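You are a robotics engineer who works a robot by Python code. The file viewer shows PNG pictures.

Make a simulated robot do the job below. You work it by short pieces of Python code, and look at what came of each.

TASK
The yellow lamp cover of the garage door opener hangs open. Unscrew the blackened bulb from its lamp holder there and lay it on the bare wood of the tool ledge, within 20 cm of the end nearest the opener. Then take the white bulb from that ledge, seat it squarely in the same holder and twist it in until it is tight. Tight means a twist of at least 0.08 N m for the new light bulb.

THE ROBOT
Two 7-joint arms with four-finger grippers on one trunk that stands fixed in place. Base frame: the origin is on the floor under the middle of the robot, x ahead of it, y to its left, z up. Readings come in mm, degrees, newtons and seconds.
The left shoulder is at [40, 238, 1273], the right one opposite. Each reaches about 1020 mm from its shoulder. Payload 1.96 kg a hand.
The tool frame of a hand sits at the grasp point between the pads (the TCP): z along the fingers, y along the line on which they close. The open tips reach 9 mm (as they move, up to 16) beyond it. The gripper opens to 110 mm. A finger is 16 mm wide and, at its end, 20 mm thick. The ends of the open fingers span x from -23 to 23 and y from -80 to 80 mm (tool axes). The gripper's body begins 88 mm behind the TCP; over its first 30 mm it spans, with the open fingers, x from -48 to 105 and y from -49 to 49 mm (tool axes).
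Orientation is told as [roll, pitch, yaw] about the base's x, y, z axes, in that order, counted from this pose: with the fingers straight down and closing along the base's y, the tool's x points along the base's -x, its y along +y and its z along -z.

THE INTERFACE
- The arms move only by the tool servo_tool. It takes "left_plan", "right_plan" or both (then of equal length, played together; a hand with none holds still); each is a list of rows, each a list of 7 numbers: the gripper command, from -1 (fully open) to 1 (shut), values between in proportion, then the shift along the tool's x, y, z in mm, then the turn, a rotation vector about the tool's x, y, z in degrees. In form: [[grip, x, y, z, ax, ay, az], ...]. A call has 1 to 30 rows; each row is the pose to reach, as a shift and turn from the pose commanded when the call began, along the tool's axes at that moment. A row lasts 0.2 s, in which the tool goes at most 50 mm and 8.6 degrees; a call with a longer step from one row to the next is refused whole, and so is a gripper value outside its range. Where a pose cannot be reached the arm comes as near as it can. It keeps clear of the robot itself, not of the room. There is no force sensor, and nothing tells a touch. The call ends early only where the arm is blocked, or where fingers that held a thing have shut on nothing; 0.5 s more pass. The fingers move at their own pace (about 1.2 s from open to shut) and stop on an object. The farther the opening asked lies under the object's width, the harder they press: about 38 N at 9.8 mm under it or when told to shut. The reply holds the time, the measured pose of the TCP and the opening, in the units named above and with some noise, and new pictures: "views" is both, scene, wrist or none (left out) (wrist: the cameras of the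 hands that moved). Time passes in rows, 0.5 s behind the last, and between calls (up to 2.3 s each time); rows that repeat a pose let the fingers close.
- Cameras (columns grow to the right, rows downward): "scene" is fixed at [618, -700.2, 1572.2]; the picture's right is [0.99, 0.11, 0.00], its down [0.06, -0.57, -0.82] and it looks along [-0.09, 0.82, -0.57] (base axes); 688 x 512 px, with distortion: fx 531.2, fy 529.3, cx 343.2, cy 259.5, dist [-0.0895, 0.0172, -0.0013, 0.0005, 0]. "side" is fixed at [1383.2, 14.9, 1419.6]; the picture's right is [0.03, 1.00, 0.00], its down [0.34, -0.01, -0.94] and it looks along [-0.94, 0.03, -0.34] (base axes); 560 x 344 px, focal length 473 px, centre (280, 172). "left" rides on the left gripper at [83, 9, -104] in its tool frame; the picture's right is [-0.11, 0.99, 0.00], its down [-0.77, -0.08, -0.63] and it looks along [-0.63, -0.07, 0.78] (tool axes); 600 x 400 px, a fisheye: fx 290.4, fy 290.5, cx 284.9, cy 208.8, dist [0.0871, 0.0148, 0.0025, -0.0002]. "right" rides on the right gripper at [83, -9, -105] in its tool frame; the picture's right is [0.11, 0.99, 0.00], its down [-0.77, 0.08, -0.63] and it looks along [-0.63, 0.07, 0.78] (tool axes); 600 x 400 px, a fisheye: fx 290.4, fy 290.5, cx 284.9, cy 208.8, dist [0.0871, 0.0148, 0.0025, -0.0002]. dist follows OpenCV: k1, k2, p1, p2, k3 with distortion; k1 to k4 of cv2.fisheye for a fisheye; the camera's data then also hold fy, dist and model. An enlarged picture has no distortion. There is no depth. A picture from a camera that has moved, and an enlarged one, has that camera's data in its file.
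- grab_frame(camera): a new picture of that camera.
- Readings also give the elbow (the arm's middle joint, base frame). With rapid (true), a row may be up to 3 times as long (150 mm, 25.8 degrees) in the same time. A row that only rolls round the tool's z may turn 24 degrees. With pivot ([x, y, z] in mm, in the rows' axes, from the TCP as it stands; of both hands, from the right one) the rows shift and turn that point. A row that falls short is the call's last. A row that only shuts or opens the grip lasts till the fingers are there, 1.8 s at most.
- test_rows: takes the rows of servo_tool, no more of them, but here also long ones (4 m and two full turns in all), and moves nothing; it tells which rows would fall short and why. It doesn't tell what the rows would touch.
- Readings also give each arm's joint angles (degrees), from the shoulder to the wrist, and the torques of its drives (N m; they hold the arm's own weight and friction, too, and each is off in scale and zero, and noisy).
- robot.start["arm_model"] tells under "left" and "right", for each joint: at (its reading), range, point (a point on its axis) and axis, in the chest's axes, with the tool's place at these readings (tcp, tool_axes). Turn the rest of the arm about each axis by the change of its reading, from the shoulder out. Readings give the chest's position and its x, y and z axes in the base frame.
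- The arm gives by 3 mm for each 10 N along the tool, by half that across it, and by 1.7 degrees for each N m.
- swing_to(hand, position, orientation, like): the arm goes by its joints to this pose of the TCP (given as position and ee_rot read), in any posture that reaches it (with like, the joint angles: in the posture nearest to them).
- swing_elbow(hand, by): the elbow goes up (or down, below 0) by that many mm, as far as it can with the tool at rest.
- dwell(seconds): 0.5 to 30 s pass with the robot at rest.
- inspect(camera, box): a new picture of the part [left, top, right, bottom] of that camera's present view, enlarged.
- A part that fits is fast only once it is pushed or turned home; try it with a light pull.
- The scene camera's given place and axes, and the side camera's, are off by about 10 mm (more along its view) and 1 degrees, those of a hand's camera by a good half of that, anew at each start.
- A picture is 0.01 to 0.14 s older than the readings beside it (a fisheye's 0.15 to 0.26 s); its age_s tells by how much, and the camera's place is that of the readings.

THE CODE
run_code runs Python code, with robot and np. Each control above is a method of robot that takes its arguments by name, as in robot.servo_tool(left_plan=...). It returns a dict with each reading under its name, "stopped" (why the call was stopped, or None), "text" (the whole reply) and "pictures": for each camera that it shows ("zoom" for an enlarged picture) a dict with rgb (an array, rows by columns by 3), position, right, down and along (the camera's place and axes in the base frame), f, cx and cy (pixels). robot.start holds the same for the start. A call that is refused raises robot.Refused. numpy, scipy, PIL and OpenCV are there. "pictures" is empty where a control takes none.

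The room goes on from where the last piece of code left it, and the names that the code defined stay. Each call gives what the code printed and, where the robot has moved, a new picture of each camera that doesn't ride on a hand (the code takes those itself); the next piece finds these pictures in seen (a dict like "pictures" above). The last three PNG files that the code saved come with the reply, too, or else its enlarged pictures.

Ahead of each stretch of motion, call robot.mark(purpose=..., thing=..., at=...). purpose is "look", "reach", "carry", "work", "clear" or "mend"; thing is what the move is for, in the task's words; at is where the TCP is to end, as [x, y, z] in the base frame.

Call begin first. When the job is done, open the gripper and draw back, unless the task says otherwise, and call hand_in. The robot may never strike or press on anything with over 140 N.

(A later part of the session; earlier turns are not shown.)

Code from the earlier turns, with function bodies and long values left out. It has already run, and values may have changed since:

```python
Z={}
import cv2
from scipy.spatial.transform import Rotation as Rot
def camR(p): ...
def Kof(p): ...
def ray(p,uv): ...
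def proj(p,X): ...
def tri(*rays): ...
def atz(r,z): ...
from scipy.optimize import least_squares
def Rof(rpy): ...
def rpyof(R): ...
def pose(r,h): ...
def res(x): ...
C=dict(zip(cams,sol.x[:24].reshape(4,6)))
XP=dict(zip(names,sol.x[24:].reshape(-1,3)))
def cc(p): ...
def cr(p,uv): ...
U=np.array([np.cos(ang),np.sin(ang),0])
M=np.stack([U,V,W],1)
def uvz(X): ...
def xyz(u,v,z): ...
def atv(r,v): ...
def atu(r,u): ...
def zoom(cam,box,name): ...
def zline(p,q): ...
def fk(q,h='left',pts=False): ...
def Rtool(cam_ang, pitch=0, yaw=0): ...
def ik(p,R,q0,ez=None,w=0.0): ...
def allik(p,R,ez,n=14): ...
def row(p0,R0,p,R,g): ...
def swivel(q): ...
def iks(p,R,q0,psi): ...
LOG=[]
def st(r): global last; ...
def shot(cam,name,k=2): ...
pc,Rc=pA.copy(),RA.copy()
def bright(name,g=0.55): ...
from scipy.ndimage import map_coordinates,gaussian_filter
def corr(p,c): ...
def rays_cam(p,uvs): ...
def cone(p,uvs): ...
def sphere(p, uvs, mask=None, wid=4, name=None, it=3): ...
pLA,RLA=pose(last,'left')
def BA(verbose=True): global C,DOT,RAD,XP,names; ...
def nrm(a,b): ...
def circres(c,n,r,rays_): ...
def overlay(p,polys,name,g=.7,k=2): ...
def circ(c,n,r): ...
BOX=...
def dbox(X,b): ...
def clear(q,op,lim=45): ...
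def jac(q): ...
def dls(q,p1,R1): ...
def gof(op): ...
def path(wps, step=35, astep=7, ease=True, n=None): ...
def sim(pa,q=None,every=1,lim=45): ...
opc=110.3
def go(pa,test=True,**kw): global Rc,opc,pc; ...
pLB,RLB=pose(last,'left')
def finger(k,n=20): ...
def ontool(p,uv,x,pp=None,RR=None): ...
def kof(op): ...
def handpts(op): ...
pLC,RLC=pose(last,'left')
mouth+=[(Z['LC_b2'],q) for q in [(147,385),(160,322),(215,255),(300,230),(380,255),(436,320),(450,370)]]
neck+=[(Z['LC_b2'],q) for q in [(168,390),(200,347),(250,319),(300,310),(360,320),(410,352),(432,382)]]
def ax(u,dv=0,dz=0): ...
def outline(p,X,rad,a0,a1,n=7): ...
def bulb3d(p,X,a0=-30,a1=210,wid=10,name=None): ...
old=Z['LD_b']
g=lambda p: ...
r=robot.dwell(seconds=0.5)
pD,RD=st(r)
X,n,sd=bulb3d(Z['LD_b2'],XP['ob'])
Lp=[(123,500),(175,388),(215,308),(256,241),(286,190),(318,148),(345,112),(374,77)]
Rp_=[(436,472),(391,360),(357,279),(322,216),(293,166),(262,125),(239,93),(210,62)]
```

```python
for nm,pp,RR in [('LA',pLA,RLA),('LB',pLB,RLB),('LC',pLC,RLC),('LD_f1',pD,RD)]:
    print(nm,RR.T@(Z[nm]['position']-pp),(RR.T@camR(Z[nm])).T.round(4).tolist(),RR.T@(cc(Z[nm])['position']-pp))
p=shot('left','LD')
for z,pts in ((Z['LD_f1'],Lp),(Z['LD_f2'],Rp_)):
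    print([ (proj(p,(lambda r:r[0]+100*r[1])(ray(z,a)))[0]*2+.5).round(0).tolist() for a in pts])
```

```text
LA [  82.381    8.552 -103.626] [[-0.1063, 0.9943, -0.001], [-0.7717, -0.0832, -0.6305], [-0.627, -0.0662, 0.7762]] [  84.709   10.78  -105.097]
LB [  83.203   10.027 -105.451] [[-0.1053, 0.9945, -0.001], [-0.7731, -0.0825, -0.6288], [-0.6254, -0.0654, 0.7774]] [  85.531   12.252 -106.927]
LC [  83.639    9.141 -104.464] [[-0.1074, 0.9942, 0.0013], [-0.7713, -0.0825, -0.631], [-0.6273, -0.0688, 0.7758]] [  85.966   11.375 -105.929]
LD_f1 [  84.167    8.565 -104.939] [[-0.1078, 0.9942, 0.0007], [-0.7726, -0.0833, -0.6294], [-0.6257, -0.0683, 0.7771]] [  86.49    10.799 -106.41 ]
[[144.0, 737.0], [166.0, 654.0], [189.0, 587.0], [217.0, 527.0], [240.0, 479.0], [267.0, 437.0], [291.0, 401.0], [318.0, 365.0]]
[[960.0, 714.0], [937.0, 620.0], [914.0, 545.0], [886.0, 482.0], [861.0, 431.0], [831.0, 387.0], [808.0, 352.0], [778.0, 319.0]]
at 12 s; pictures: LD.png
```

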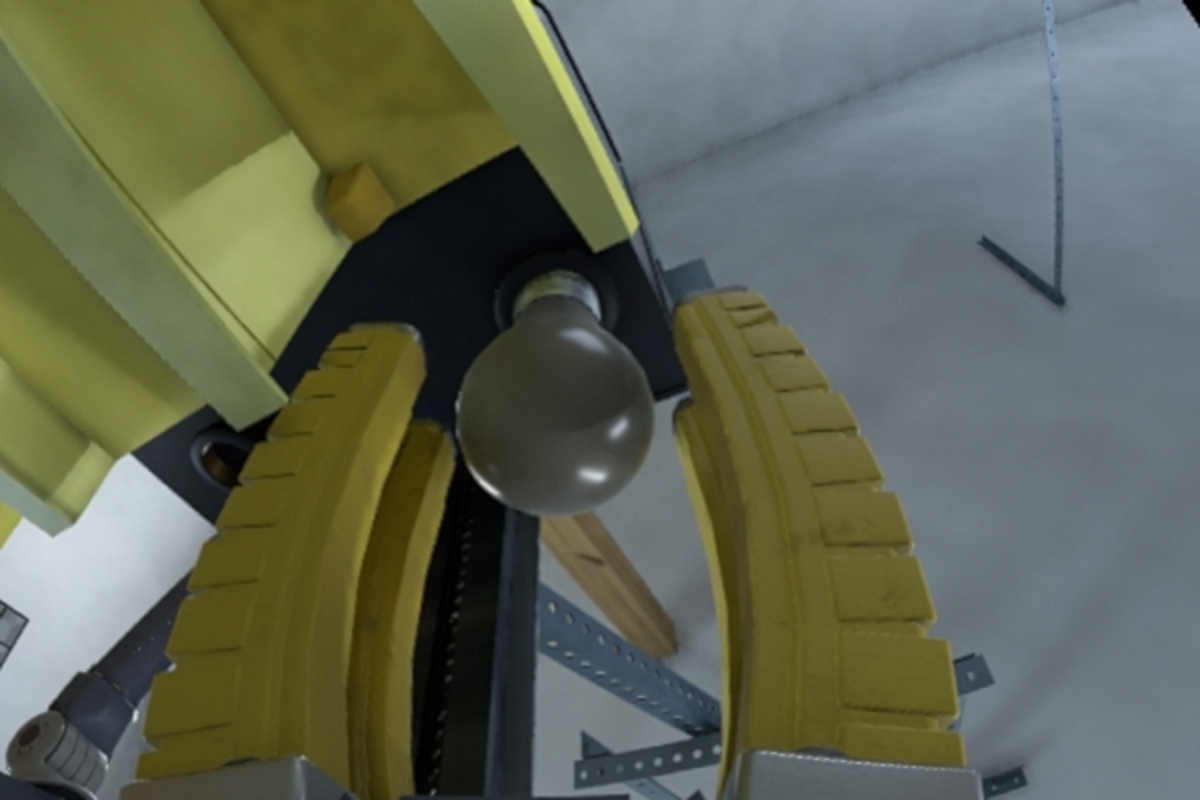

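```python
CT=Rot.from_matrix(np.array([RR.T@camR(Z[nm]) for nm,RR in [('LA',RLA),('LB',RLB),('LC',RLC),('LD_f1',RD)]])).mean().as_matrix()
CP=np.array([83.2,9.1,-104.5])
C['left'][:3]+=CT.T@np.array([0,1.5,0])
def tcam(p):
    q=dict(p);q['position']=CP.copy();q['right'],q['down'],q['along']=CT.T;return q
Xt,n,sd=bulb3d(tcam(Z['LD_b2']),np.zeros(3));print('bulb in tool',Xt,n,sd)
# frame of the commanded pose: shift so that it agrees with the readings
meas=np.mean([uvz(l['left_position']) for l in LOG[-2:]],0);print('meas-cmd',meas-uvz(pc))
pc=xyz(*meas);Xb=uvz(pc+Rc@Xt);print(Xb)
UB,AV,AZ=Xb;OFF=np.zeros(3)
dv,dz=AV-209.4,AZ-989.6
for k in('w2','l2','w3','l3','w4','l4'): BOX[k]=tuple(np.array(b)+[0,dv+.5,dz] for b in BOX[k])
BETA=-3.5
def Rs(a,b=None): return Rtool(a)@Rot.from_euler('x',BETA if b is None else b,degrees=True).as_matrix()
def hclear(p,R,op):
    X=uvz(p+handpts(op)@R.T);return {b:round(float(dbox(X,BOX[b]).min()),1) for b in('w3','l3','w4','l4','rail')}
q=np.array(last['left_joint angles'])
for a in list(range(-62,-190,-6)):
    R=Rs(a);q=dls(q,ax(UB),R)
    print(a,q.round(0),hclear(ax(UB),R,45),hclear(ax(UB)-2.2*R[:,1],R,56),{k:v for k,v in clear(q,45,20).items() if 'hand' not in k})
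```

```text
bulb in tool [-0.926  0.773  0.633] 52 0.4289337430778588
meas-cmd [-0.519  1.113  0.1  ]
[ 64.548 211.123 991.235]
-62 [ 43.  29. -14.  49. -78.  73.  41.] {'w3': 2.5, 'l3': 0.3, 'w4': 36.9, 'l4': 39.9, 'rail': 33.0} {'w3': -0.6, 'l3': -0.6, 'w4': 38.0, 'l4': 39.7, 'rail': 33.3} {}
-68 [ 43.  29. -14.  49. -78.  73.  48.] {'w3': 4.4, 'l3': 4.4, 'w4': 33.9, 'l4': 36.1, 'rail': 30.5} {'w3': 4.1, 'l3': 4.6, 'w4': 34.7, 'l4': 35.9, 'rail': 30.3} {}
-74 [ 43.  30. -15.  49. -78.  72.  54.] {'w3': 9.9, 'l3': 10.0, 'w4': 31.2, 'l4': 32.4, 'rail': 29.1} {'w3': 9.9, 'l3': 9.9, 'w4': 31.5, 'l4': 32.3, 'rail': 28.4} {}
-80 [ 43.  30. -15.  50. -78.  72.  61.] {'w3': 15.2, 'l3': 15.2, 'w4': 28.7, 'l4': 28.9, 'rail': 29.5} {'w3': 15.2, 'l3': 15.3, 'w4': 28.7, 'l4': 28.8, 'rail': 28.1} {}
-86 [ 43.  30. -15.  50. -78.  72.  67.] {'w3': 20.2, 'l3': 20.2, 'w4': 25.7, 'l4': 25.6, 'rail': 31.4} {'w3': 20.2, 'l3': 20.3, 'w4': 25.8, 'l4': 25.6, 'rail': 29.6} {'wrist-rail': 19}
-92 [ 43.  30. -16.  50. -78.  71.  74.] {'w3': 24.6, 'l3': 24.4, 'w4': 22.1, 'l4': 22.2, 'rail': 29.8} {'w3': 24.6, 'l3': 24.5, 'w4': 22.1, 'l4': 22.2, 'rail': 29.7} {'wrist-rail': 17}
-98 [ 43.  31. -16.  51. -78.  71.  80.] {'w3': 28.3, 'l3': 28.0, 'w4': 17.9, 'l4': 18.2, 'rail': 24.6} {'w3': 28.3, 'l3': 28.6, 'w4': 17.9, 'l4': 18.2, 'rail': 24.0} {'fore-rail': 20, 'wrist-rail': 16}
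-104 [ 43.  31. -17.  51. -78.  71.  87.] {'w3': 31.5, 'l3': 31.9, 'w4': 13.2, 'l4': 13.3, 'rail': 20.8} {'w3': 31.5, 'l3': 32.8, 'w4': 13.2, 'l4': 13.3, 'rail': 19.5} {'fore-rail': 18, 'wrist-rail': 15}
-110 [ 43.  31. -17.  51. -77.  71.  93.] {'w3': 34.1, 'l3': 35.9, 'w4': 8.1, 'l4': 8.2, 'rail': 19.5} {'w3': 34.7, 'l3': 37.2, 'w4': 8.1, 'l4': 8.2, 'rail': 17.5} {'fore-rail': 17, 'wrist-rail': 15}
-116 [ 43.  31. -18.  51. -77.  71.  99.] {'w3': 36.5, 'l3': 40.0, 'w4': 3.7, 'l4': 3.8, 'rail': 21.0} {'w3': 38.2, 'l3': 41.7, 'w4': 3.9, 'l4': 4.0, 'rail': 18.8} {'fore-rail': 15, 'wrist-rail': 14}
-122 [ 44.  31. -18.  51. -77.  71. 105.] {'w3': 39.2, 'l3': 42.2, 'w4': 4.3, 'l4': 0.5, 'rail': 24.7} {'w3': 41.9, 'l3': 41.8, 'w4': 4.7, 'l4': 0.9, 'rail': 21.8} {'fore-rail': 14, 'wrist-rail': 13}
-128 [ 44.  32. -19.  51. -77.  71. 111.] {'w3': 42.2, 'l3': 38.3, 'w4': 5.7, 'l4': 2.9, 'rail': 26.7} {'w3': 45.6, 'l3': 38.0, 'w4': 6.1, 'l4': 3.3, 'rail': 23.7} {'fore-rail': 13, 'wrist-rail': 13}
-134 [ 44.  32. -20.  50. -77.  71. 117.] {'w3': 42.5, 'l3': 34.4, 'w4': 7.3, 'l4': 5.0, 'rail': 27.7} {'w3': 43.9, 'l3': 34.1, 'w4': 7.8, 'l4': 5.4, 'rail': 24.8} {'fore-rail': 11, 'wrist-rail': 13}
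-140 [ 45.  32. -20.  50. -77.  71. 123.] {'w3': 39.4, 'l3': 30.6, 'w4': 8.5, 'l4': 5.2, 'rail': 28.0} {'w3': 40.4, 'l3': 30.4, 'w4': 8.9, 'l4': 5.6, 'rail': 25.1} {'fore-rail': 10, 'wrist-rail': 13}
-146 [ 45.  32. -21.  50. -76.  71. 129.] {'w3': 36.5, 'l3': 27.0, 'w4': 8.8, 'l4': 8.4, 'rail': 27.1} {'w3': 37.1, 'l3': 26.8, 'w4': 9.2, 'l4': 8.7, 'rail': 24.2} {'fore-rail': 9, 'wrist-rail': 13}
-152 [ 45.  32. -21.  49. -76.  72. 134.] {'w3': 33.9, 'l3': 23.6, 'w4': 7.3, 'l4': 5.6, 'rail': 25.3} {'w3': 34.1, 'l3': 23.5, 'w4': 7.7, 'l4': 6.0, 'rail': 22.4} {'fore-rail': 8, 'wrist-rail': 13}
-158 [ 46.  32. -22.  49. -76.  72. 140.] {'w3': 31.3, 'l3': 20.6, 'w4': 5.8, 'l4': 5.6, 'rail': 21.8} {'w3': 31.3, 'l3': 20.7, 'w4': 6.3, 'l4': 6.0, 'rail': 19.6} {'fore-rail': 7, 'wrist-rail': 14}
-164 [ 46.  32. -22.  48. -76.  73. 146.] {'w3': 28.1, 'l3': 17.0, 'w4': 4.3, 'l4': 3.4, 'rail': 19.6} {'w3': 28.1, 'l3': 16.9, 'w4': 4.7, 'l4': 3.8, 'rail': 17.5} {'fore-rail': 6, 'wrist-rail': 14}
-170 [ 46.  33. -23.  48. -75.  73. 151.] {'w3': 24.3, 'l3': 12.7, 'w4': 3.4, 'l4': 1.1, 'rail': 20.2} {'w3': 24.3, 'l3': 12.8, 'w4': 3.6, 'l4': 1.6, 'rail': 18.8} {'fore-rail': 5, 'wrist-rail': 15}
-176 [ 47.  33. -24.  47. -75.  74. 157.] {'w3': 20.0, 'l3': 8.4, 'w4': 8.2, 'l4': 4.2, 'rail': 23.5} {'w3': 20.0, 'l3': 8.3, 'w4': 8.2, 'l4': 4.2, 'rail': 22.7} {'fore-rail': 4, 'wrist-rail': 16}
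-182 [ 47.  33. -24.  47. -75.  74. 162.] {'w3': 15.2, 'l3': 3.4, 'w4': 13.2, 'l4': 9.2, 'rail': 28.4} {'w3': 15.2, 'l3': 3.4, 'w4': 13.2, 'l4': 9.2, 'rail': 28.3} {'fore-rail': 3, 'wrist-rail': 17}
-188 [ 47.  33. -25.  46. -75.  75. 167.] {'w3': 10.1, 'l3': -0.2, 'w4': 17.7, 'l4': 13.9, 'rail': 31.7} {'w3': 10.2, 'l3': 0.2, 'w4': 17.7, 'l4': 14.0, 'rail': 29.5} {'fore-rail': 3, 'wrist-rail': 18}
at 12 s; pictures: none, as the robot has not moved
```

```python
for BETA in(-3.5,-5):
  for psi in(5,15,25):
    q,e=iks(pc,Rc,np.array(last['left_joint angles']),psi);ez=fk(q,pts=True)[2][3][2];mn={}
    for a in list(range(-68,-181,-4)):
        R=Rs(a);q=dls(q,ax(UB),R)
        for k,v in list(clear(q,45,30).items())+list(hclear(ax(UB),R,45).items()):
            if 'hand' not in k: mn[k]=min(mn.get(k,99),v)
    print(BETA,psi,round(ez),q.round(0),round(swivel(q)),mn)
BETA=-3.5
```

```text
-3.5 5 1005 [  46.   16.   21.   47. -130.  100.  155.] -5 {'fore-rail': 12, 'fore-railing': 4, 'wrist-rail': 13, 'elb-railing': 20, 'upper-railing': 7, 'w3': 4.4, 'l3': 4.4, 'w4': 2.7, 'l4': 0.8, 'rail': 19.6}
-3.5 15 1009 [  45.   21.    8.   47. -113.   91.  159.] 10 {'fore-rail': 11, 'fore-railing': 8, 'wrist-rail': 13, 'elb-railing': 23, 'upper-railing': 10, 'w3': 4.4, 'l3': 4.4, 'w4': 2.7, 'l4': 0.8, 'rail': 19.6}
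-3.5 25 1015 [ 45.  27.  -7.  47. -95.  82. 161.] 26 {'fore-rail': 10, 'fore-railing': 17, 'wrist-rail': 13, 'upper-railing': 19, 'w3': 4.4, 'l3': 4.4, 'w4': 2.7, 'l4': 0.8, 'rail': 19.6}
-5 5 1005 [  47.   16.   21.   48. -131.  100.  156.] -5 {'fore-railing': -2, 'wrist-rail': 7, 'elb-railing': 13, 'upper-railing': 1, 'w3': 4.2, 'l3': 4.2, 'w4': 3.5, 'l4': 1.3, 'rail': 16.6, 'fore-rail': 6}
-5 15 1009 [  45.   22.    7.   48. -114.   91.  160.] 10 {'fore-railing': 1, 'wrist-rail': 7, 'elb-railing': 16, 'upper-railing': 4, 'w3': 4.2, 'l3': 4.2, 'w4': 3.5, 'l4': 1.3, 'rail': 16.6, 'fore-rail': 6}
-5 25 1015 [ 45.  27.  -8.  48. -96.  82. 163.] 26 {'fore-railing': 10, 'wrist-rail': 7, 'elb-railing': 24, 'upper-railing': 13, 'w3': 4.2, 'l3': 4.2, 'w4': 3.5, 'l4': 1.3, 'rail': 16.6, 'fore-rail': 4}
at 12 s; pictures: none, as the robot has not moved
```

```python
r=robot.swing_elbow(hand='left',by=-8);st(r)
GR=39.5
r=go([(ax(UB),Rs(-68.5,-2),opc),(ax(UB),Rs(-67.5),50)]+[(ax(UB),Rs(-67.5),GR)]*3,test=False)
robot.mark(purpose='work',thing='blackened bulb',at=ax(UB).tolist())
PITCH=3.0
r=go([(ax(UB+PITCH*(-67.5-a)/360),Rs(a),GR) for a in [-71,-78,-86,-94,-102,-110,-116,-116]],test=False)
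shot('left','LE');
zoom('left',[190,95,380,285],'LE_b');bright('LE_b')
zoom('side',[455,250,555,344],'DE_h');
```

```text
t 12.6 stop None uvz [ 65.8 210.5 989.5] z [-1.     0.003  0.004] x [-0.002  0.344 -0.939] open 58.2
  q [ 45.3  28.8 -13.7  44.7 -82.3  79.7  46.6] psi 32.5 elbow [ 414. -113. 1020.] tau [29.65, 8.84, 6.69, 9.02, 1.44, 0.29, -0.13]
t 14.3 stop None uvz [ 64.  209.6 991.7] z [-0.998  0.053  0.024] x [-0.003  0.378 -0.926] open 40.1
  q [ 42.6  28.4 -11.3  49.1 -81.7  74.7  47.7] psi 31.1 elbow [ 415. -127. 1002.] tau [28.96, 9.23, 6.88, 9.34, 1.42, 0.27, -0.07]
t 16.1 stop None uvz [ 65.2 210.2 991. ] z [-0.998  0.055 -0.028] x [ 0.002 -0.437 -0.9  ] open 40.1
  q [ 42.8  29.7 -13.4  51.  -82.8  73.   99.4] psi 33.4 elbow [ 422. -121. 1010.] tau [29.02, 8.53, 7.35, 8.82, 1.53, 0.29, -0.02]
at 16 s; pictures: scene, side, LE.png, LE_b.png, DE_h.png
```

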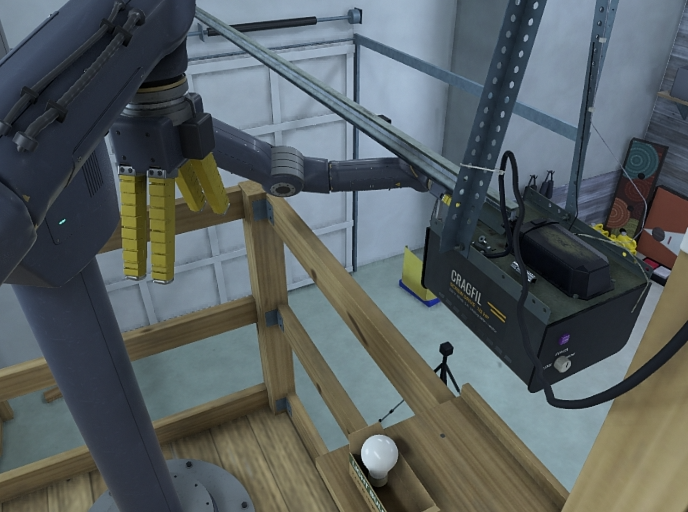

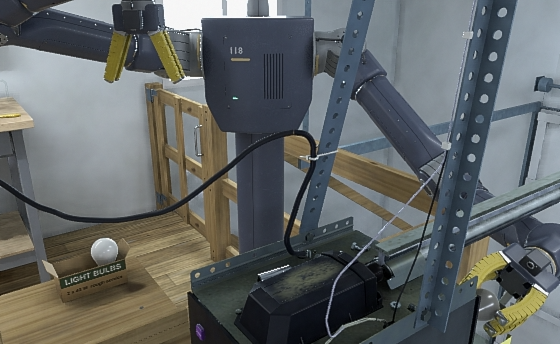

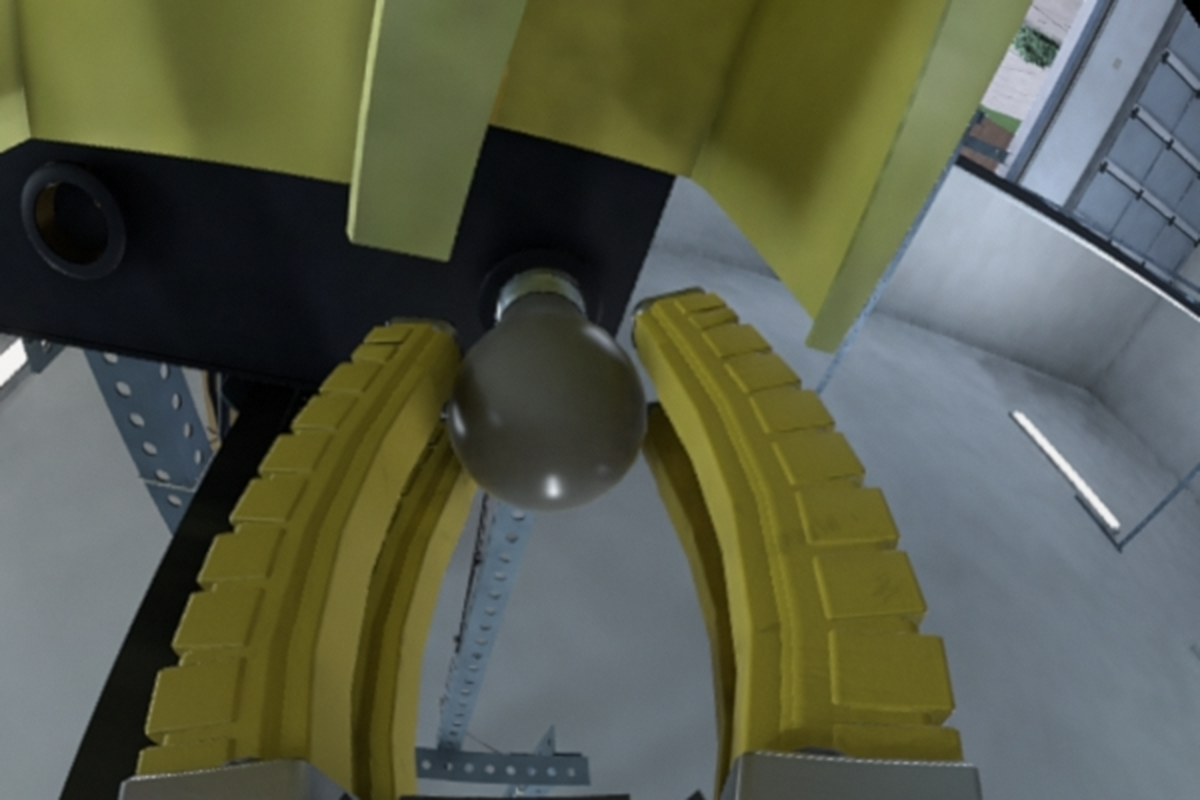

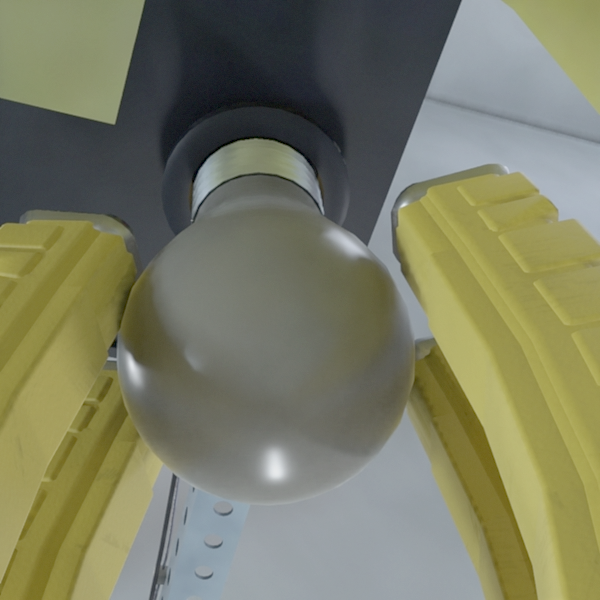

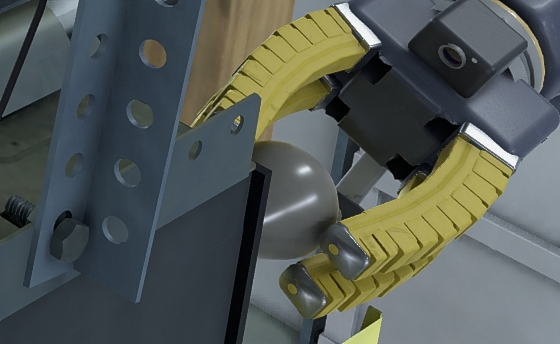

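```python
I3=np.eye(3);z3=np.zeros(3)
pE,RE=pose(last,'left')
Xt,n,sd=bulb3d(tcam(Z['LE_b']),z3);print('bulb in tool',Xt,n,sd)
zoom('left',[340,130,460,260],'LE_l');bright('LE_l',.7)
for nm in('DD_h','DE_h'):
    print(nm,sphere(Z[nm],[(262,142),(285,141),(305,148),(322,163)],wid=3)[:2])
print('lip in tool',RE.T@(xyz(95.7,239.5+dv+.5,943+dz)-pE),ontool(tcam(Z['LE']),(403.5,172.5),28,z3,I3))
zoom('left',[235,115,305,175],'LE_n');bright('LE_n')
```

```text
bulb in tool [ 0.951 -0.968  0.607] 54 0.6170058337318124
DD_h (array([276.987, 198.302]), np.float64(0.028931809226823736))
DE_h (array([273.83 , 200.384]), np.float64(0.030206510370826528))
lip in tool [ 27.986  50.385 -27.391] [ 28.     50.192 -20.527]
at 16 s; pictures: LE_l.png, LE_n.png
```

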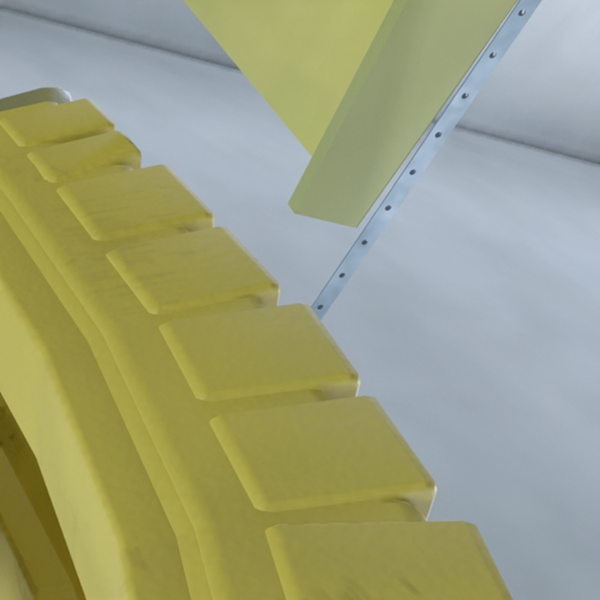

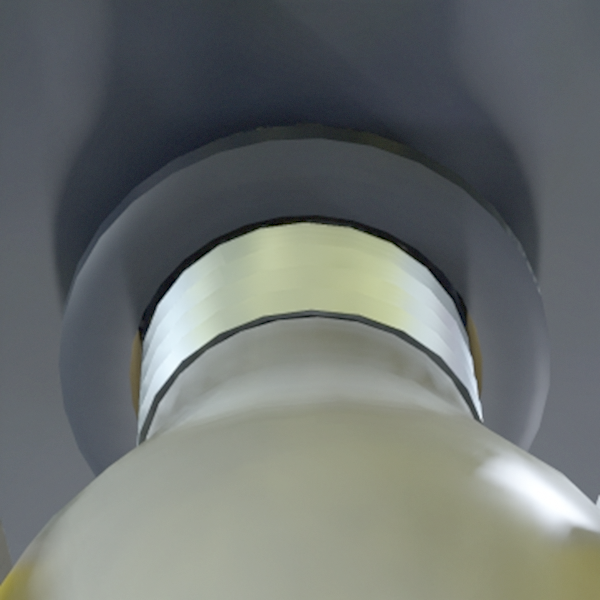

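```python
def toolz(p,uv,z): o,d=cr(tcam(p),uv);return o+d*(z-o[2])/d[2]
axd=Rs(0).T@(-U)
def radial(X,c): e=X-c;return np.linalg.norm(e-axd*(e@axd))
for z in(-26.5,-27.5,-28.5):
    X=toolz(Z['LE_l'],(294,213),z);print('lip',X,radial(X,Xt))
for a in [(436,487),(359,378),(279,287),(214,215),(141,152)]:
    X=ontool(tcam(Z['LE_l']),a,23,z3,I3);print(X,radial(X,Xt))
def gap(p,mouthpts,neckpts):
    a=[cr(p,q) for q in mouthpts];b=[cr(p,q) for q in neckpts]
    f=least_squares(lambda x:circres(xyz(13.1,x[0],x[1]),U,13.9,a)+circres(xyz(13.1+x[2],x[0],x[1]),U,12.8,b),[210,990,13]);return f.x,np.abs(f.fun).max()
print(gap(Z['LE_n'],[(131,385),(141,322),(200,252),(310,215),(400,240),(465,305),(482,370)],[(145,432),(175,380),(240,330),(315,312),(400,331),(455,377),(478,415)]))
print(gap(Z['LC_b2'],[m[1] for m in mouth[-7:]],[m[1] for m in neck[-7:]]))
```

```text
lip [ 31.518  47.736 -26.5  ] 56.03082338452183
lip [ 32.198  47.297 -27.5  ] 55.98931352077699
lip [ 32.877  46.858 -28.5  ] 55.96048541954046
[ 23.     51.256 -48.323] 53.859838206343056
[ 23.     50.487 -36.695] 53.8070651418316
[ 23.     48.485 -24.614] 52.660055734775824
[ 23.     46.434 -13.077] 51.44314348187666
[23.    42.812 -0.82 ] 48.86855537287271
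(array([209.47 , 990.358,  13.751]), np.float64(0.2190923367337858))
(array([209.764, 990.355,  13.843]), np.float64(0.14172046306950756))
at 16 s; pictures: none, as the robot has not moved
```

```python
GR=32.5
r=go([(ax(UB),Rs(-116),GR)]*3+[(ax(UB+PITCH*(-116-a)/360),Rs(a),GR) for a in [-120,-128,-136,-144,-152,-160,-168,-176,-181,-181,-181]],test=False)
shot('left','LF');
zoom('left',[235,115,305,175],'LF_n');bright('LF_n')
zoom('side',[455,250,555,344],'DF_h');
```

```text
t 19.4 stop None uvz [ 66.1 210.9 992.8] z [-0.998 -0.005 -0.059] x [ 0.003 -1.     0.021] open 35.4
  q [ 45.9  30.8 -17.9  47.1 -81.8  77.1 162. ] psi 36.8 elbow [ 419. -111. 1030.] tau [28.26, 9.5, 7.07, 6.78, 0.93, -0.65, -0.04]
at 19 s; pictures: scene, side, LF.png, LF_n.png, DF_h.png
```

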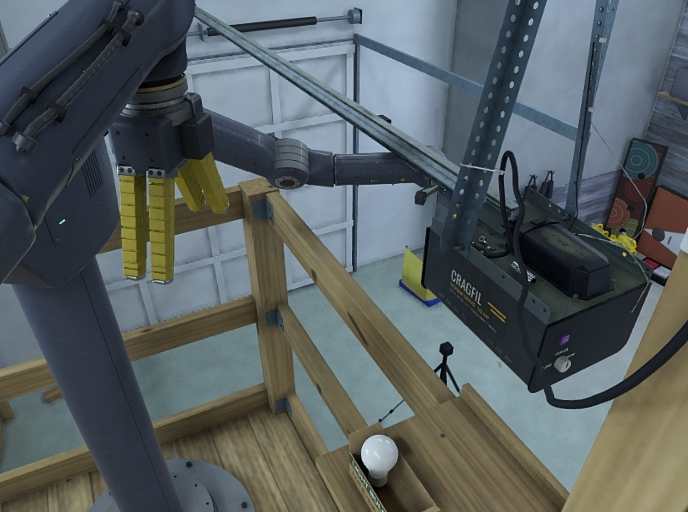

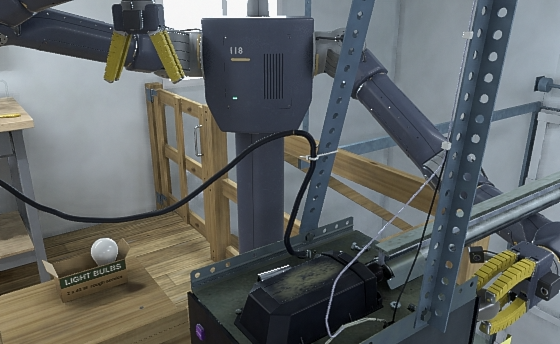

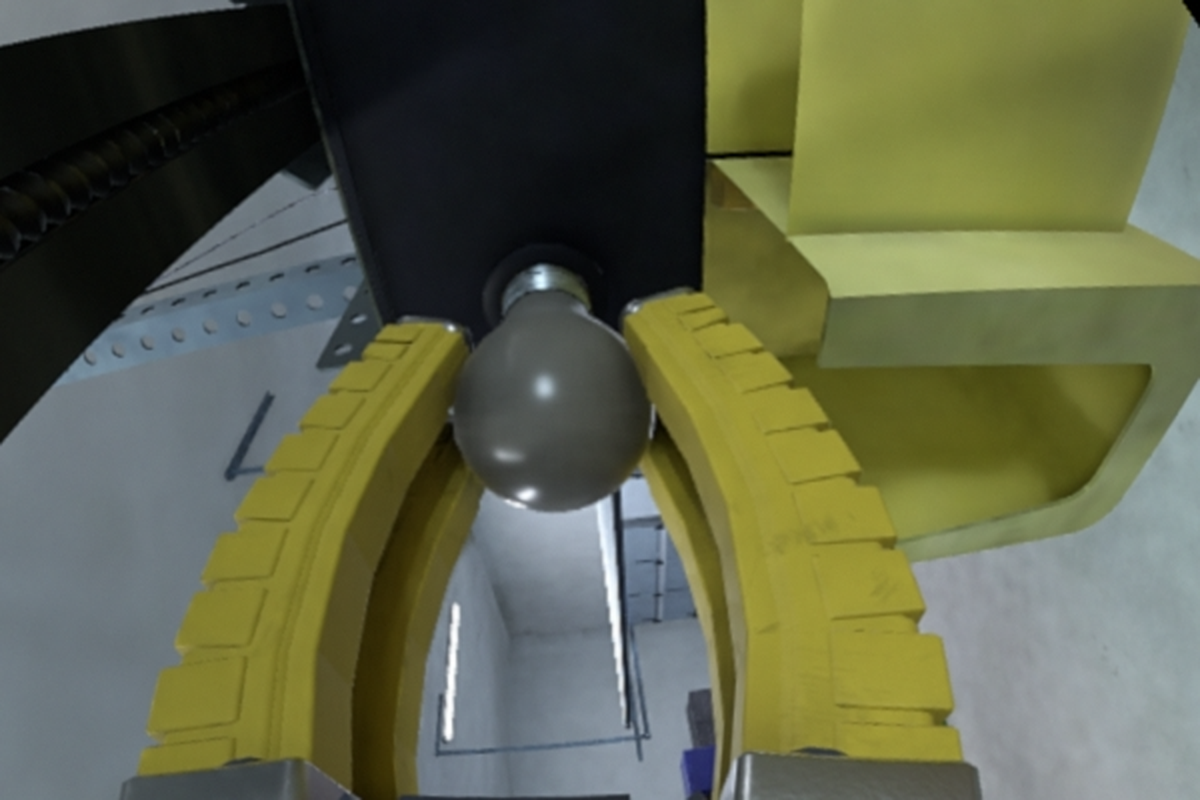

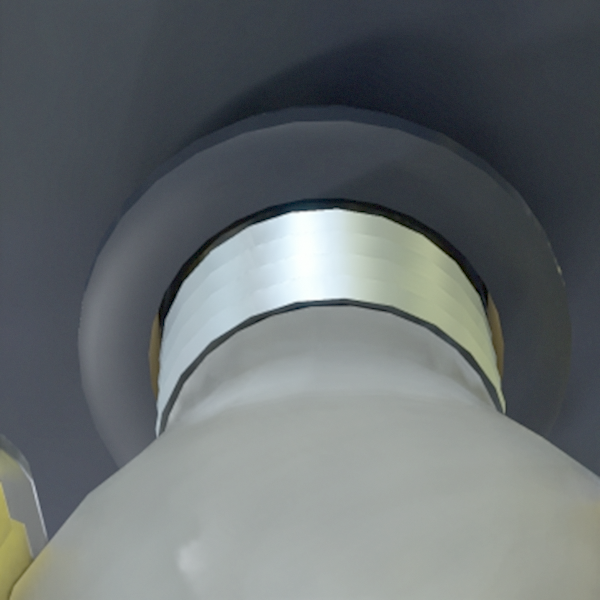

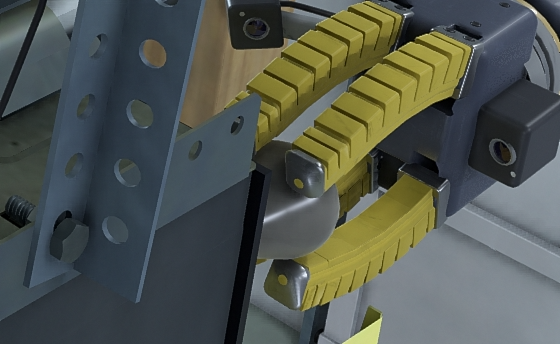

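```python
print(gap(Z['LF_n'],[(150,365),(160,305),(215,238),(330,199),(430,228),(488,290),(506,345)],[(163,425),(195,370),(260,319),(340,302),(420,320),(475,365),(500,405)]))
def autogap(p,g0=14,name=None):
    # bright metal band between the holder's mouth and the glass: fit both of its edges
    im=gaussian_filter(np.log(p['rgb'].astype(float).mean(2)+8),.8);q=cc(p)
    c0=xyz(13.1,AV-1,AZ-.5);e1=q['position']-c0;e1-=U*(e1@U);e1/=np.linalg.norm(e1);e2=np.cross(U,e1);t=np.radians(np.linspace(-62,62,40))
    ring=12.9*(np.outer(np.cos(t),e1)+np.outer(np.sin(t),e2));us=np.arange(-12,36,.1);best=None
    for dy in np.arange(-3,3.1,.25):
        X=(c0+e2*dy+ring)[None]+us[:,None,None]*U;uv=proj(q,X.reshape(-1,3))
        v=map_coordinates(im,[uv[:,1],uv[:,0]],order=1,mode='nearest').reshape(len(us),-1).mean(1);d=np.gradient(v)
        i=d[:200].argmax();j=i+60+d[i+60:].argmin();sc=d[i]-d[j]
        if best is None or sc>best[0]: best=(round(sc,2),dy,round(us[i],2),round(us[j]-us[i],2))
    return best
for k in('LC_b2','LD_b2','LE_n','LF_n'): print(k,autogap(Z[k]))
zoom('left',[190,95,380,285],'LF_b')
print(bulb3d(tcam(Z['LF_b']),z3))
def wrench(l,ref):
    q=np.array(l['left_joint angles']);p,R,J=jac(q);d=np.array(l['left_joint torques'])-ref;w=1/np.array([.5,.4,.3,.25,.06,.06,.05])
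    F=np.linalg.lstsq(J[:3].T*w[:,None],-d*w,rcond=None)[0];return M.T@F
print(wrench(last,np.array([29,9,7.3,8.9,1.5,.3,-.1])))
```

```text
(array([208.43 , 991.79 ,  15.117]), np.float64(0.1789160296366792))
LC_b2 (np.float64(0.4), np.float64(0.5), np.float64(-2.0), np.float64(15.0))
LD_b2 (np.float64(0.25), np.float64(-0.25), np.float64(-3.0), np.float64(15.1))
LE_n (np.float64(0.49), np.float64(0.5), np.float64(-2.6), np.float64(14.8))
LF_n (np.float64(0.42), np.float64(1.25), np.float64(-4.5), np.float64(15.6))
(array([ 1.514,  0.687, -0.214]), np.int64(46), np.float64(0.5960932203094526))
[ 0.827 -4.208  2.829]
at 19 s; pictures: LF_b.png
```

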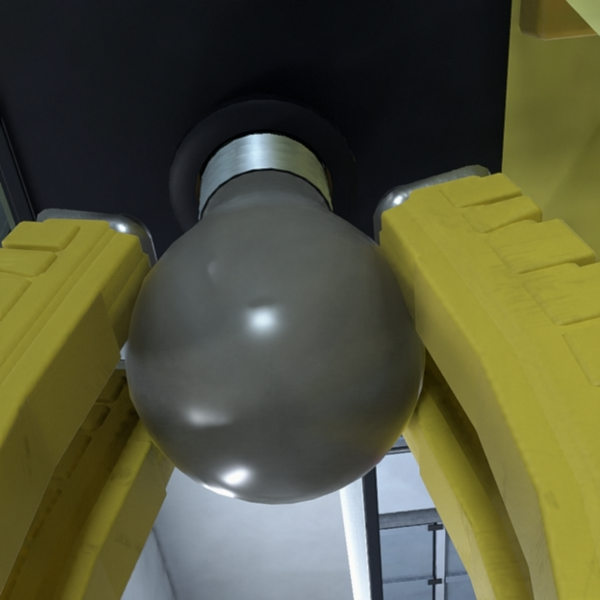

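```python
AV,AZ=210.0,991.6;PITCH=3.6;A0,A1=-67.,-181.;OPN=50.
turned=65.;BETA=-2.
def unscrew_rows(u0,pull=1.5):
    pa=[(ax(u0),Rs(A1),OPN)]*2
    for f,sh_ in zip((.1,.3,.5,.7,.9,1),(2,2,2,1,0,0)):
        R=Rs(A1+(A0-A1)*f);pa.append((ax(u0)-sh_*R[:,1],R,OPN))
    pa+=[(ax(u0),Rs(A0),GR)]*2
    for f in(.08,.24,.42,.6,.78,.93,1): pa.append((ax(u0+f*PITCH*(A0-A1)/360+pull*f**2),Rs(A0+(A1-A0)*f),GR))
    return pa+[pa[-1]]
try:
    r=go(unscrew_rows(UB+turned/360*PITCH),test=False);turned+=A0-A1
    zoom('left',[235,115,305,175],'n');print(turned,15+turned/100,autogap(Z['n']));bright('n');shot('left','L')
except robot.Refused as e: print('refused',e)
```

```text
refused row 3 steps farther than a row can; nothing moved
at 19 s; pictures: scene, side
```

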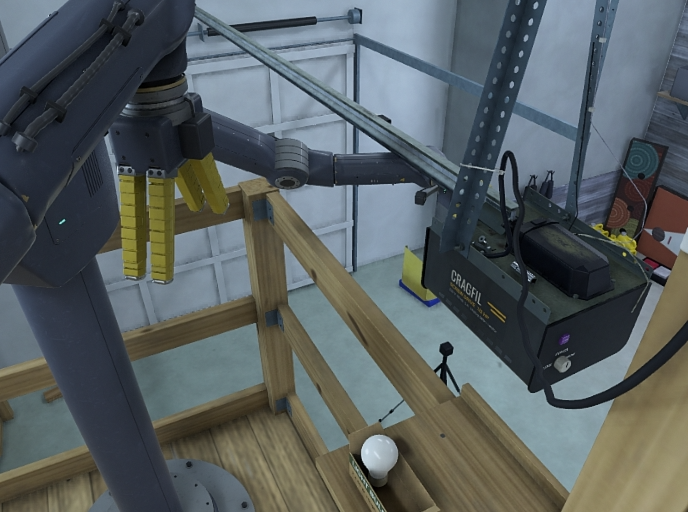

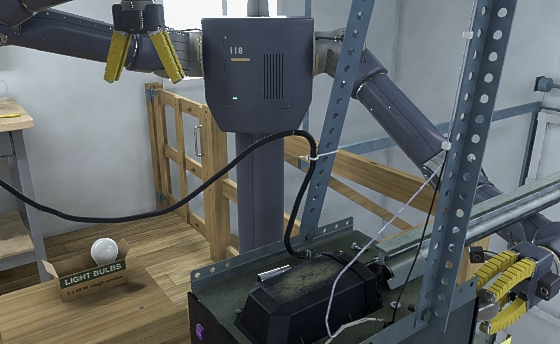

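```python
BETA=0.
def back_rows(u0,a0,a1):
    sg=np.sign(a1-a0);ps=ax(u0,-1.4,2.1)
    pa=[(ps,Rs(a),OPN) for a in np.linspace(a0+8*sg,a1-8*sg,6)]
    return pa+[(ax(u0),Rs(a1),OPN)]
def twist_rows(u0,a0,a1,gr,extra=0,pre=0,n=6):
    sg=np.sign(a1-a0);du=-(a1-a0)/360*PITCH
    pa=[(ax(u0+du/2+pre),Rs(a),gr) for a in np.linspace(a0+8*sg,a1-8*sg,n)]
    return pa+[(ax(u0+du+extra),Rs(a1),gr)]
def row(p0,R0,p,R,g): return [float(g)]+[round(float(x),4) for x in R0.T@(p-p0)]+[round(float(x),4) for x in np.degrees(Rot.from_matrix(R0.T@R).as_rotvec())]
u0=UB+turned/360*PITCH
r=go([(pc,Rc,OPN),(ax(u0,-.7,1),Rs(A1+2),OPN)],test=False)
try:
    pa=back_rows(u0,A1+2,A0)+[(ax(u0),Rs(A0),GR)]*2+twist_rows(u0,A0,A1,GR,1.5);pa+=pa[-1:]*2
    r=go(pa,test=False);turned+=A0-A1
    zoom('left',[235,115,305,175],'n');print(turned,15+turned/100,autogap(Z['n']));bright('n');shot('left','L')
except robot.Refused as e: print('refused',e)
```

```text
t 20.7 stop None uvz [ 64.9 209.3 991.8] z [-1.    -0.003 -0.003] x [ 0.003 -1.    -0.017] open 50.8
  q [ 45.3  29.9 -16.3  45.9 -79.8  78.1 156.7] psi 35.3 elbow [ 417. -112. 1023.] tau [29.41, 8.61, 6.86, 8.62, 1.59, 0.46, 0.02]
t 25.1 stop None uvz [ 67.5 209.5 992.2] z [-1.     0.004  0.002] x [-0.003 -1.     0.021] open 35.6
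  q [ 45.1  30.2 -16.8  46.  -78.4  77.4 158.7] psi 36.0 elbow [ 417. -113. 1023.] tau [26.18, 9.83, 6.8, 8.04, 1.12, 0.66, -0.05]
179.0 16.79 (np.float64(0.35), np.float64(0.25), np.float64(-2.0), np.float64(15.2))
at 25 s; pictures: scene, side, n.png, L.png
```

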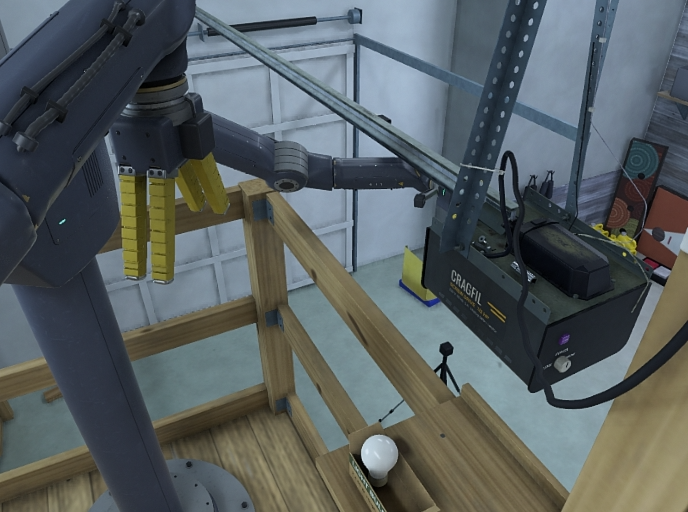

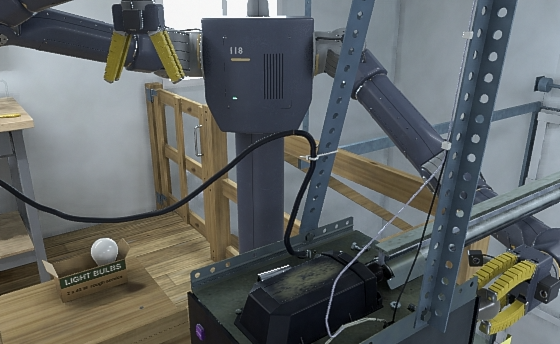

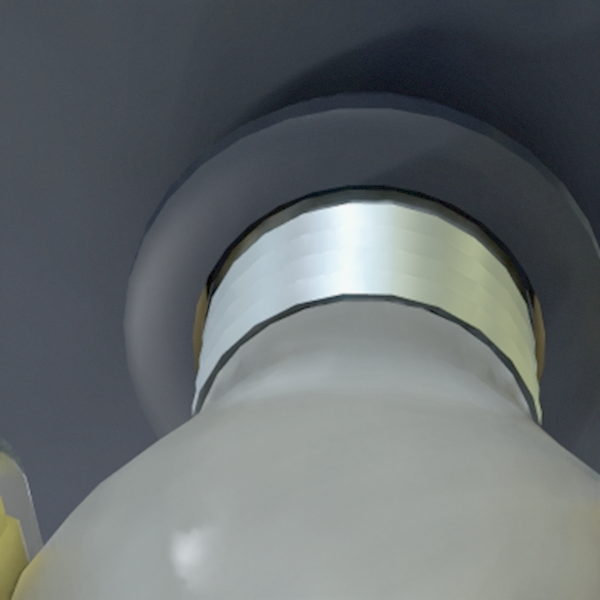

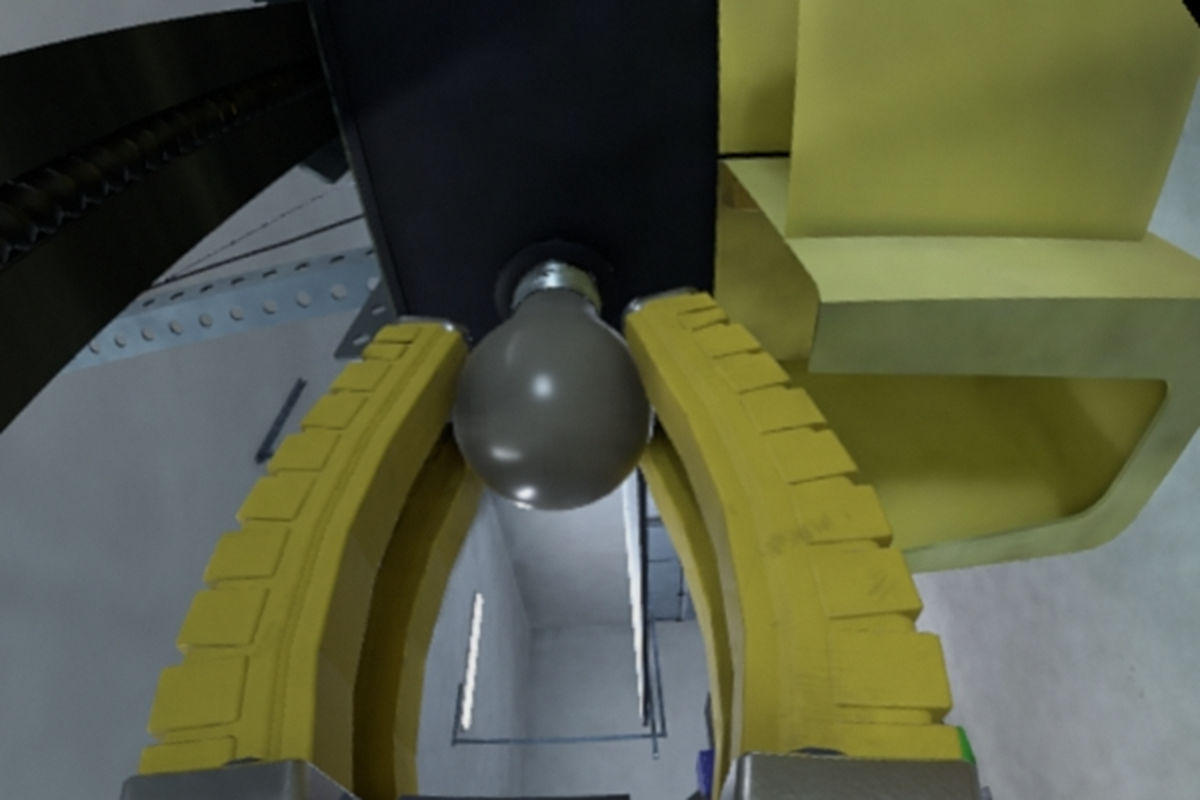

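```python
def autogap(p):
    im=gaussian_filter(np.log(p['rgb'].astype(float).mean(2)+4),1.0);q=cc(p)
    c0=xyz(13.1,AV,AZ);e1=q['position']-c0;e1-=U*(e1@U);e1/=np.linalg.norm(e1);e2=np.cross(U,e1);t=np.radians(np.linspace(-55,55,40))
    ring=(np.outer(np.cos(t),e1)+np.outer(np.sin(t),e2));us=np.arange(-8,36,.1);best=None
    def prof(dy,r_):
        X=(c0+e2*dy+r_*ring)[None]+us[:,None,None]*U;uv=proj(q,X.reshape(-1,3))
        return np.gradient(map_coordinates(im,[uv[:,1],uv[:,0]],order=1,mode='nearest').reshape(len(us),-1).mean(1))
    dys=np.arange(-3,3.1,.25)
    D=np.array([prof(dy,13.9) for dy in dys])[:,:150];a,i=np.unravel_index(D.argmin(),D.shape)
    D=np.array([prof(dy,12.9) for dy in dys])[:,i+100:];b,j=np.unravel_index(D.argmin(),D.shape)
    return dict(mouth=round(us[i],2),dy=(dys[a],dys[b]),gap=round(us[j+i+100]-us[i],2))
Z['n2']=Z['n']
for k in('LC_b2','LD_b2','LE_n','LF_n','n2'): print(k,autogap(Z[k]))
REF=np.array([29.2,8.8,7.0,8.9,1.52,.38,-.05])
print(wrench(last,REF))
```

```text
LC_b2 {'mouth': np.float64(-3.2), 'dy': (np.float64(0.75), np.float64(0.5)), 'gap': np.float64(14.1)}
LD_b2 {'mouth': np.float64(-3.8), 'dy': (np.float64(0.0), np.float64(0.0)), 'gap': np.float64(14.3)}
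LE_n {'mouth': np.float64(-3.4), 'dy': (np.float64(0.25), np.float64(0.25)), 'gap': np.float64(14.1)}
LF_n {'mouth': np.float64(-3.9), 'dy': (np.float64(0.5), np.float64(0.5)), 'gap': np.float64(15.3)}
n2 {'mouth': np.float64(-5.3), 'dy': (np.float64(-0.25), np.float64(-0.25)), 'gap': np.float64(16.3)}
[-3.357  2.374  1.924]
at 25 s; pictures: none, as the robot has not moved
```

```python
def ucycle():
    global turned
    u0=UB+turned/360*PITCH
    pa=[(ax(u0),Rc,OPN),(ax(u0),Rc,OPN)]+back_rows(u0,A1,A0)+[(ax(u0),Rs(A0),GR)]*2+twist_rows(u0,A0,A1,GR,2.0);pa+=pa[-1:]*2
    pa[0]=(pa[0][0],pa[0][1],GR)
    r=go(pa,test=False);turned+=A0-A1
    zoom('left',[238,113,312,173],'n');gp=autogap(Z['n']);print(turned,'expect',14.55+turned/100,gp,'force',wrench(last,REF));bright('n')
    return gp['gap']-(14.55+turned/100)
ucycle()
```

```text
t 30.5 stop None uvz [ 68.6 208.6 991.7] z [-1.    -0.003 -0.   ] x [ 0.003 -1.     0.024] open 34.6
  q [ 45.2  29.9 -15.6  45.7 -80.1  78.6 158.8] psi 34.8 elbow [ 418. -111. 1022.] tau [29.24, 11.99, 8.11, 8.06, 1.38, 0.0, -0.07]
293.0 expect 17.48 {'mouth': np.float64(-2.4), 'dy': (np.float64(-0.75), np.float64(-0.75)), 'gap': np.float64(17.2)} force [-3.554 -1.967  0.401]
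at 30 s; pictures: scene, side, n.png
```

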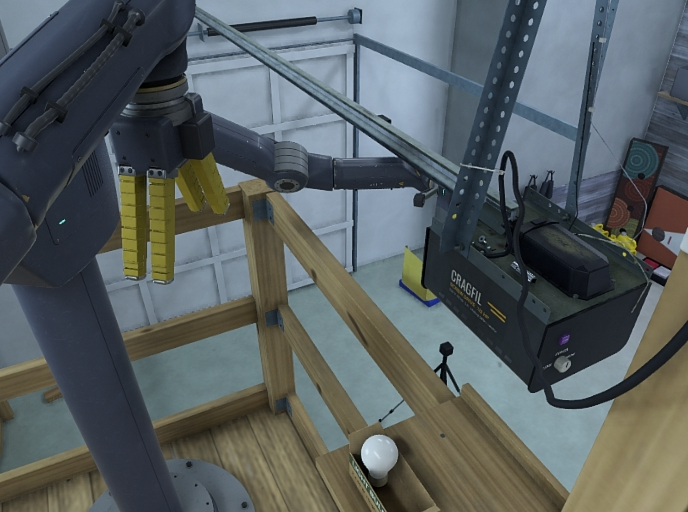

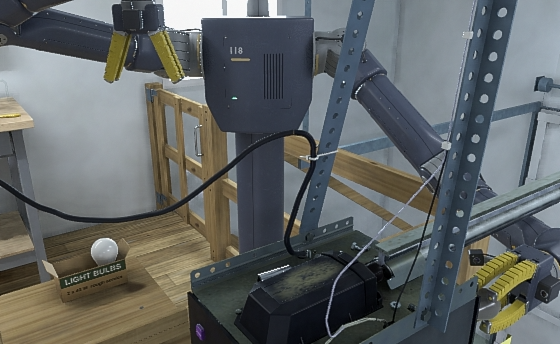

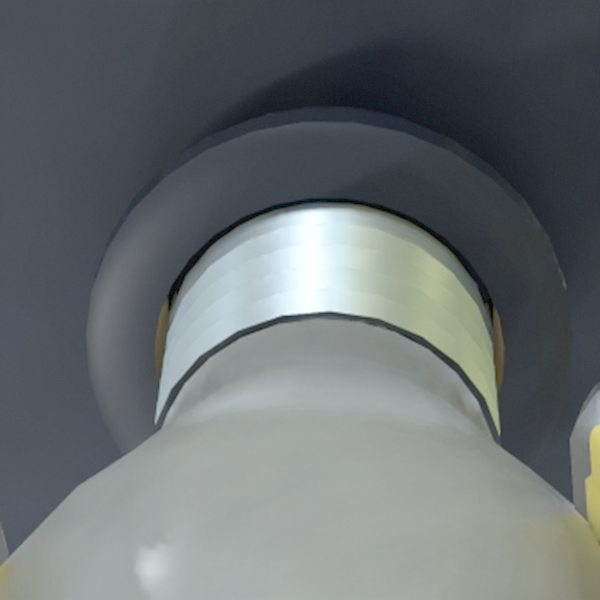

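```python
ucycle()
```

```text
t 35.7 stop None uvz [ 69.8 208.4 990.7] z [-1.     0.003 -0.002] x [-0.003 -1.     0.026] open 34.3
  q [ 44.8  30.1 -15.7  46.4 -79.9  78.  159.4] psi 35.1 elbow [ 419. -116. 1018.] tau [27.76, 10.12, 6.69, 9.37, 1.47, 0.83, 0.06]
407.0 expect 18.62 {'mouth': np.float64(-6.2), 'dy': (np.float64(1.0), np.float64(1.0)), 'gap': np.float64(18.8)} force [-2.738  2.655  0.115]
at 36 s; pictures: scene, side, n.png
```

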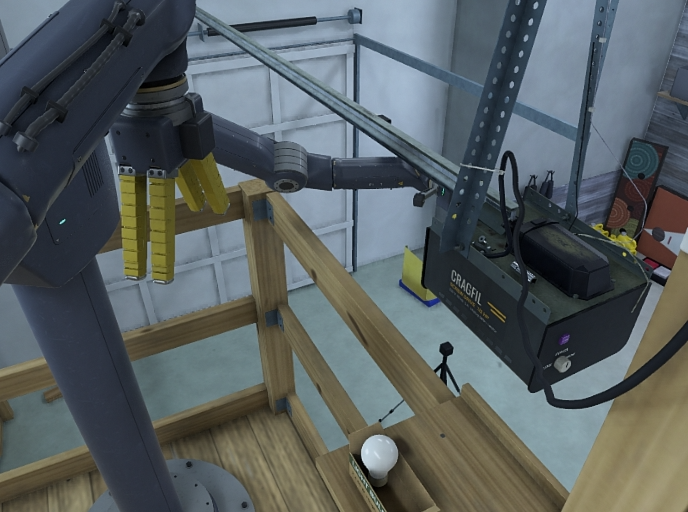

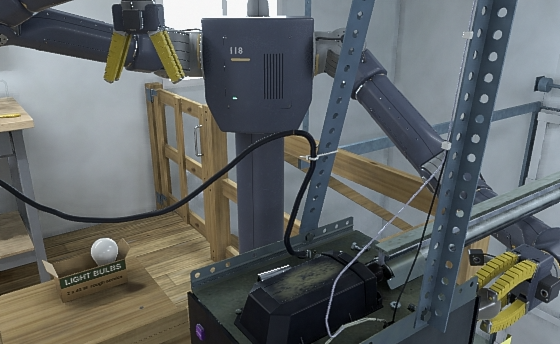

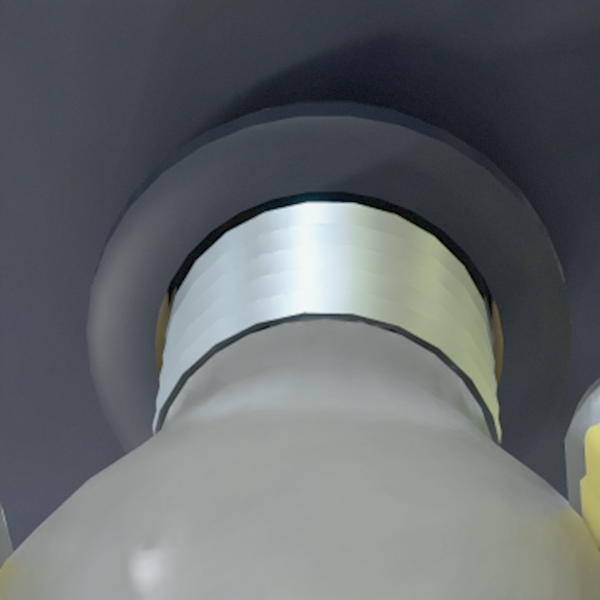

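```python
def wcam(p):
    q=dict(p);q['position']=pc+Rc@CP;q['right'],q['down'],q['along']=(Rc@CT).T;return q
print(autogap(wcam(Z['n'])))
ucycle();print(autogap(wcam(Z['n'])))
```

```text
{'mouth': np.float64(-3.0), 'dy': (np.float64(-0.5), np.float64(-0.5)), 'gap': np.float64(18.7)}
t 41.2 stop None uvz [ 70.7 209.3 991.7] z [-1.  0. -0.] x [-0.    -1.     0.019] open 34.0
  q [ 44.8  29.9 -14.9  46.1 -80.6  78.5 158.8] psi 34.3 elbow [ 417. -114. 1022.] tau [27.63, 10.92, 7.19, 8.85, 1.4, 0.21, -0.02]
521.0 expect 19.76 {'mouth': np.float64(-4.4), 'dy': (np.float64(-0.5), np.float64(-0.5)), 'gap': np.float64(19.7)} force [-2.385 -0.461  0.582]
{'mouth': np.float64(-3.4), 'dy': (np.float64(-0.5), np.float64(-0.5)), 'gap': np.float64(20.0)}
at 41 s; pictures: scene, side, n.png
```

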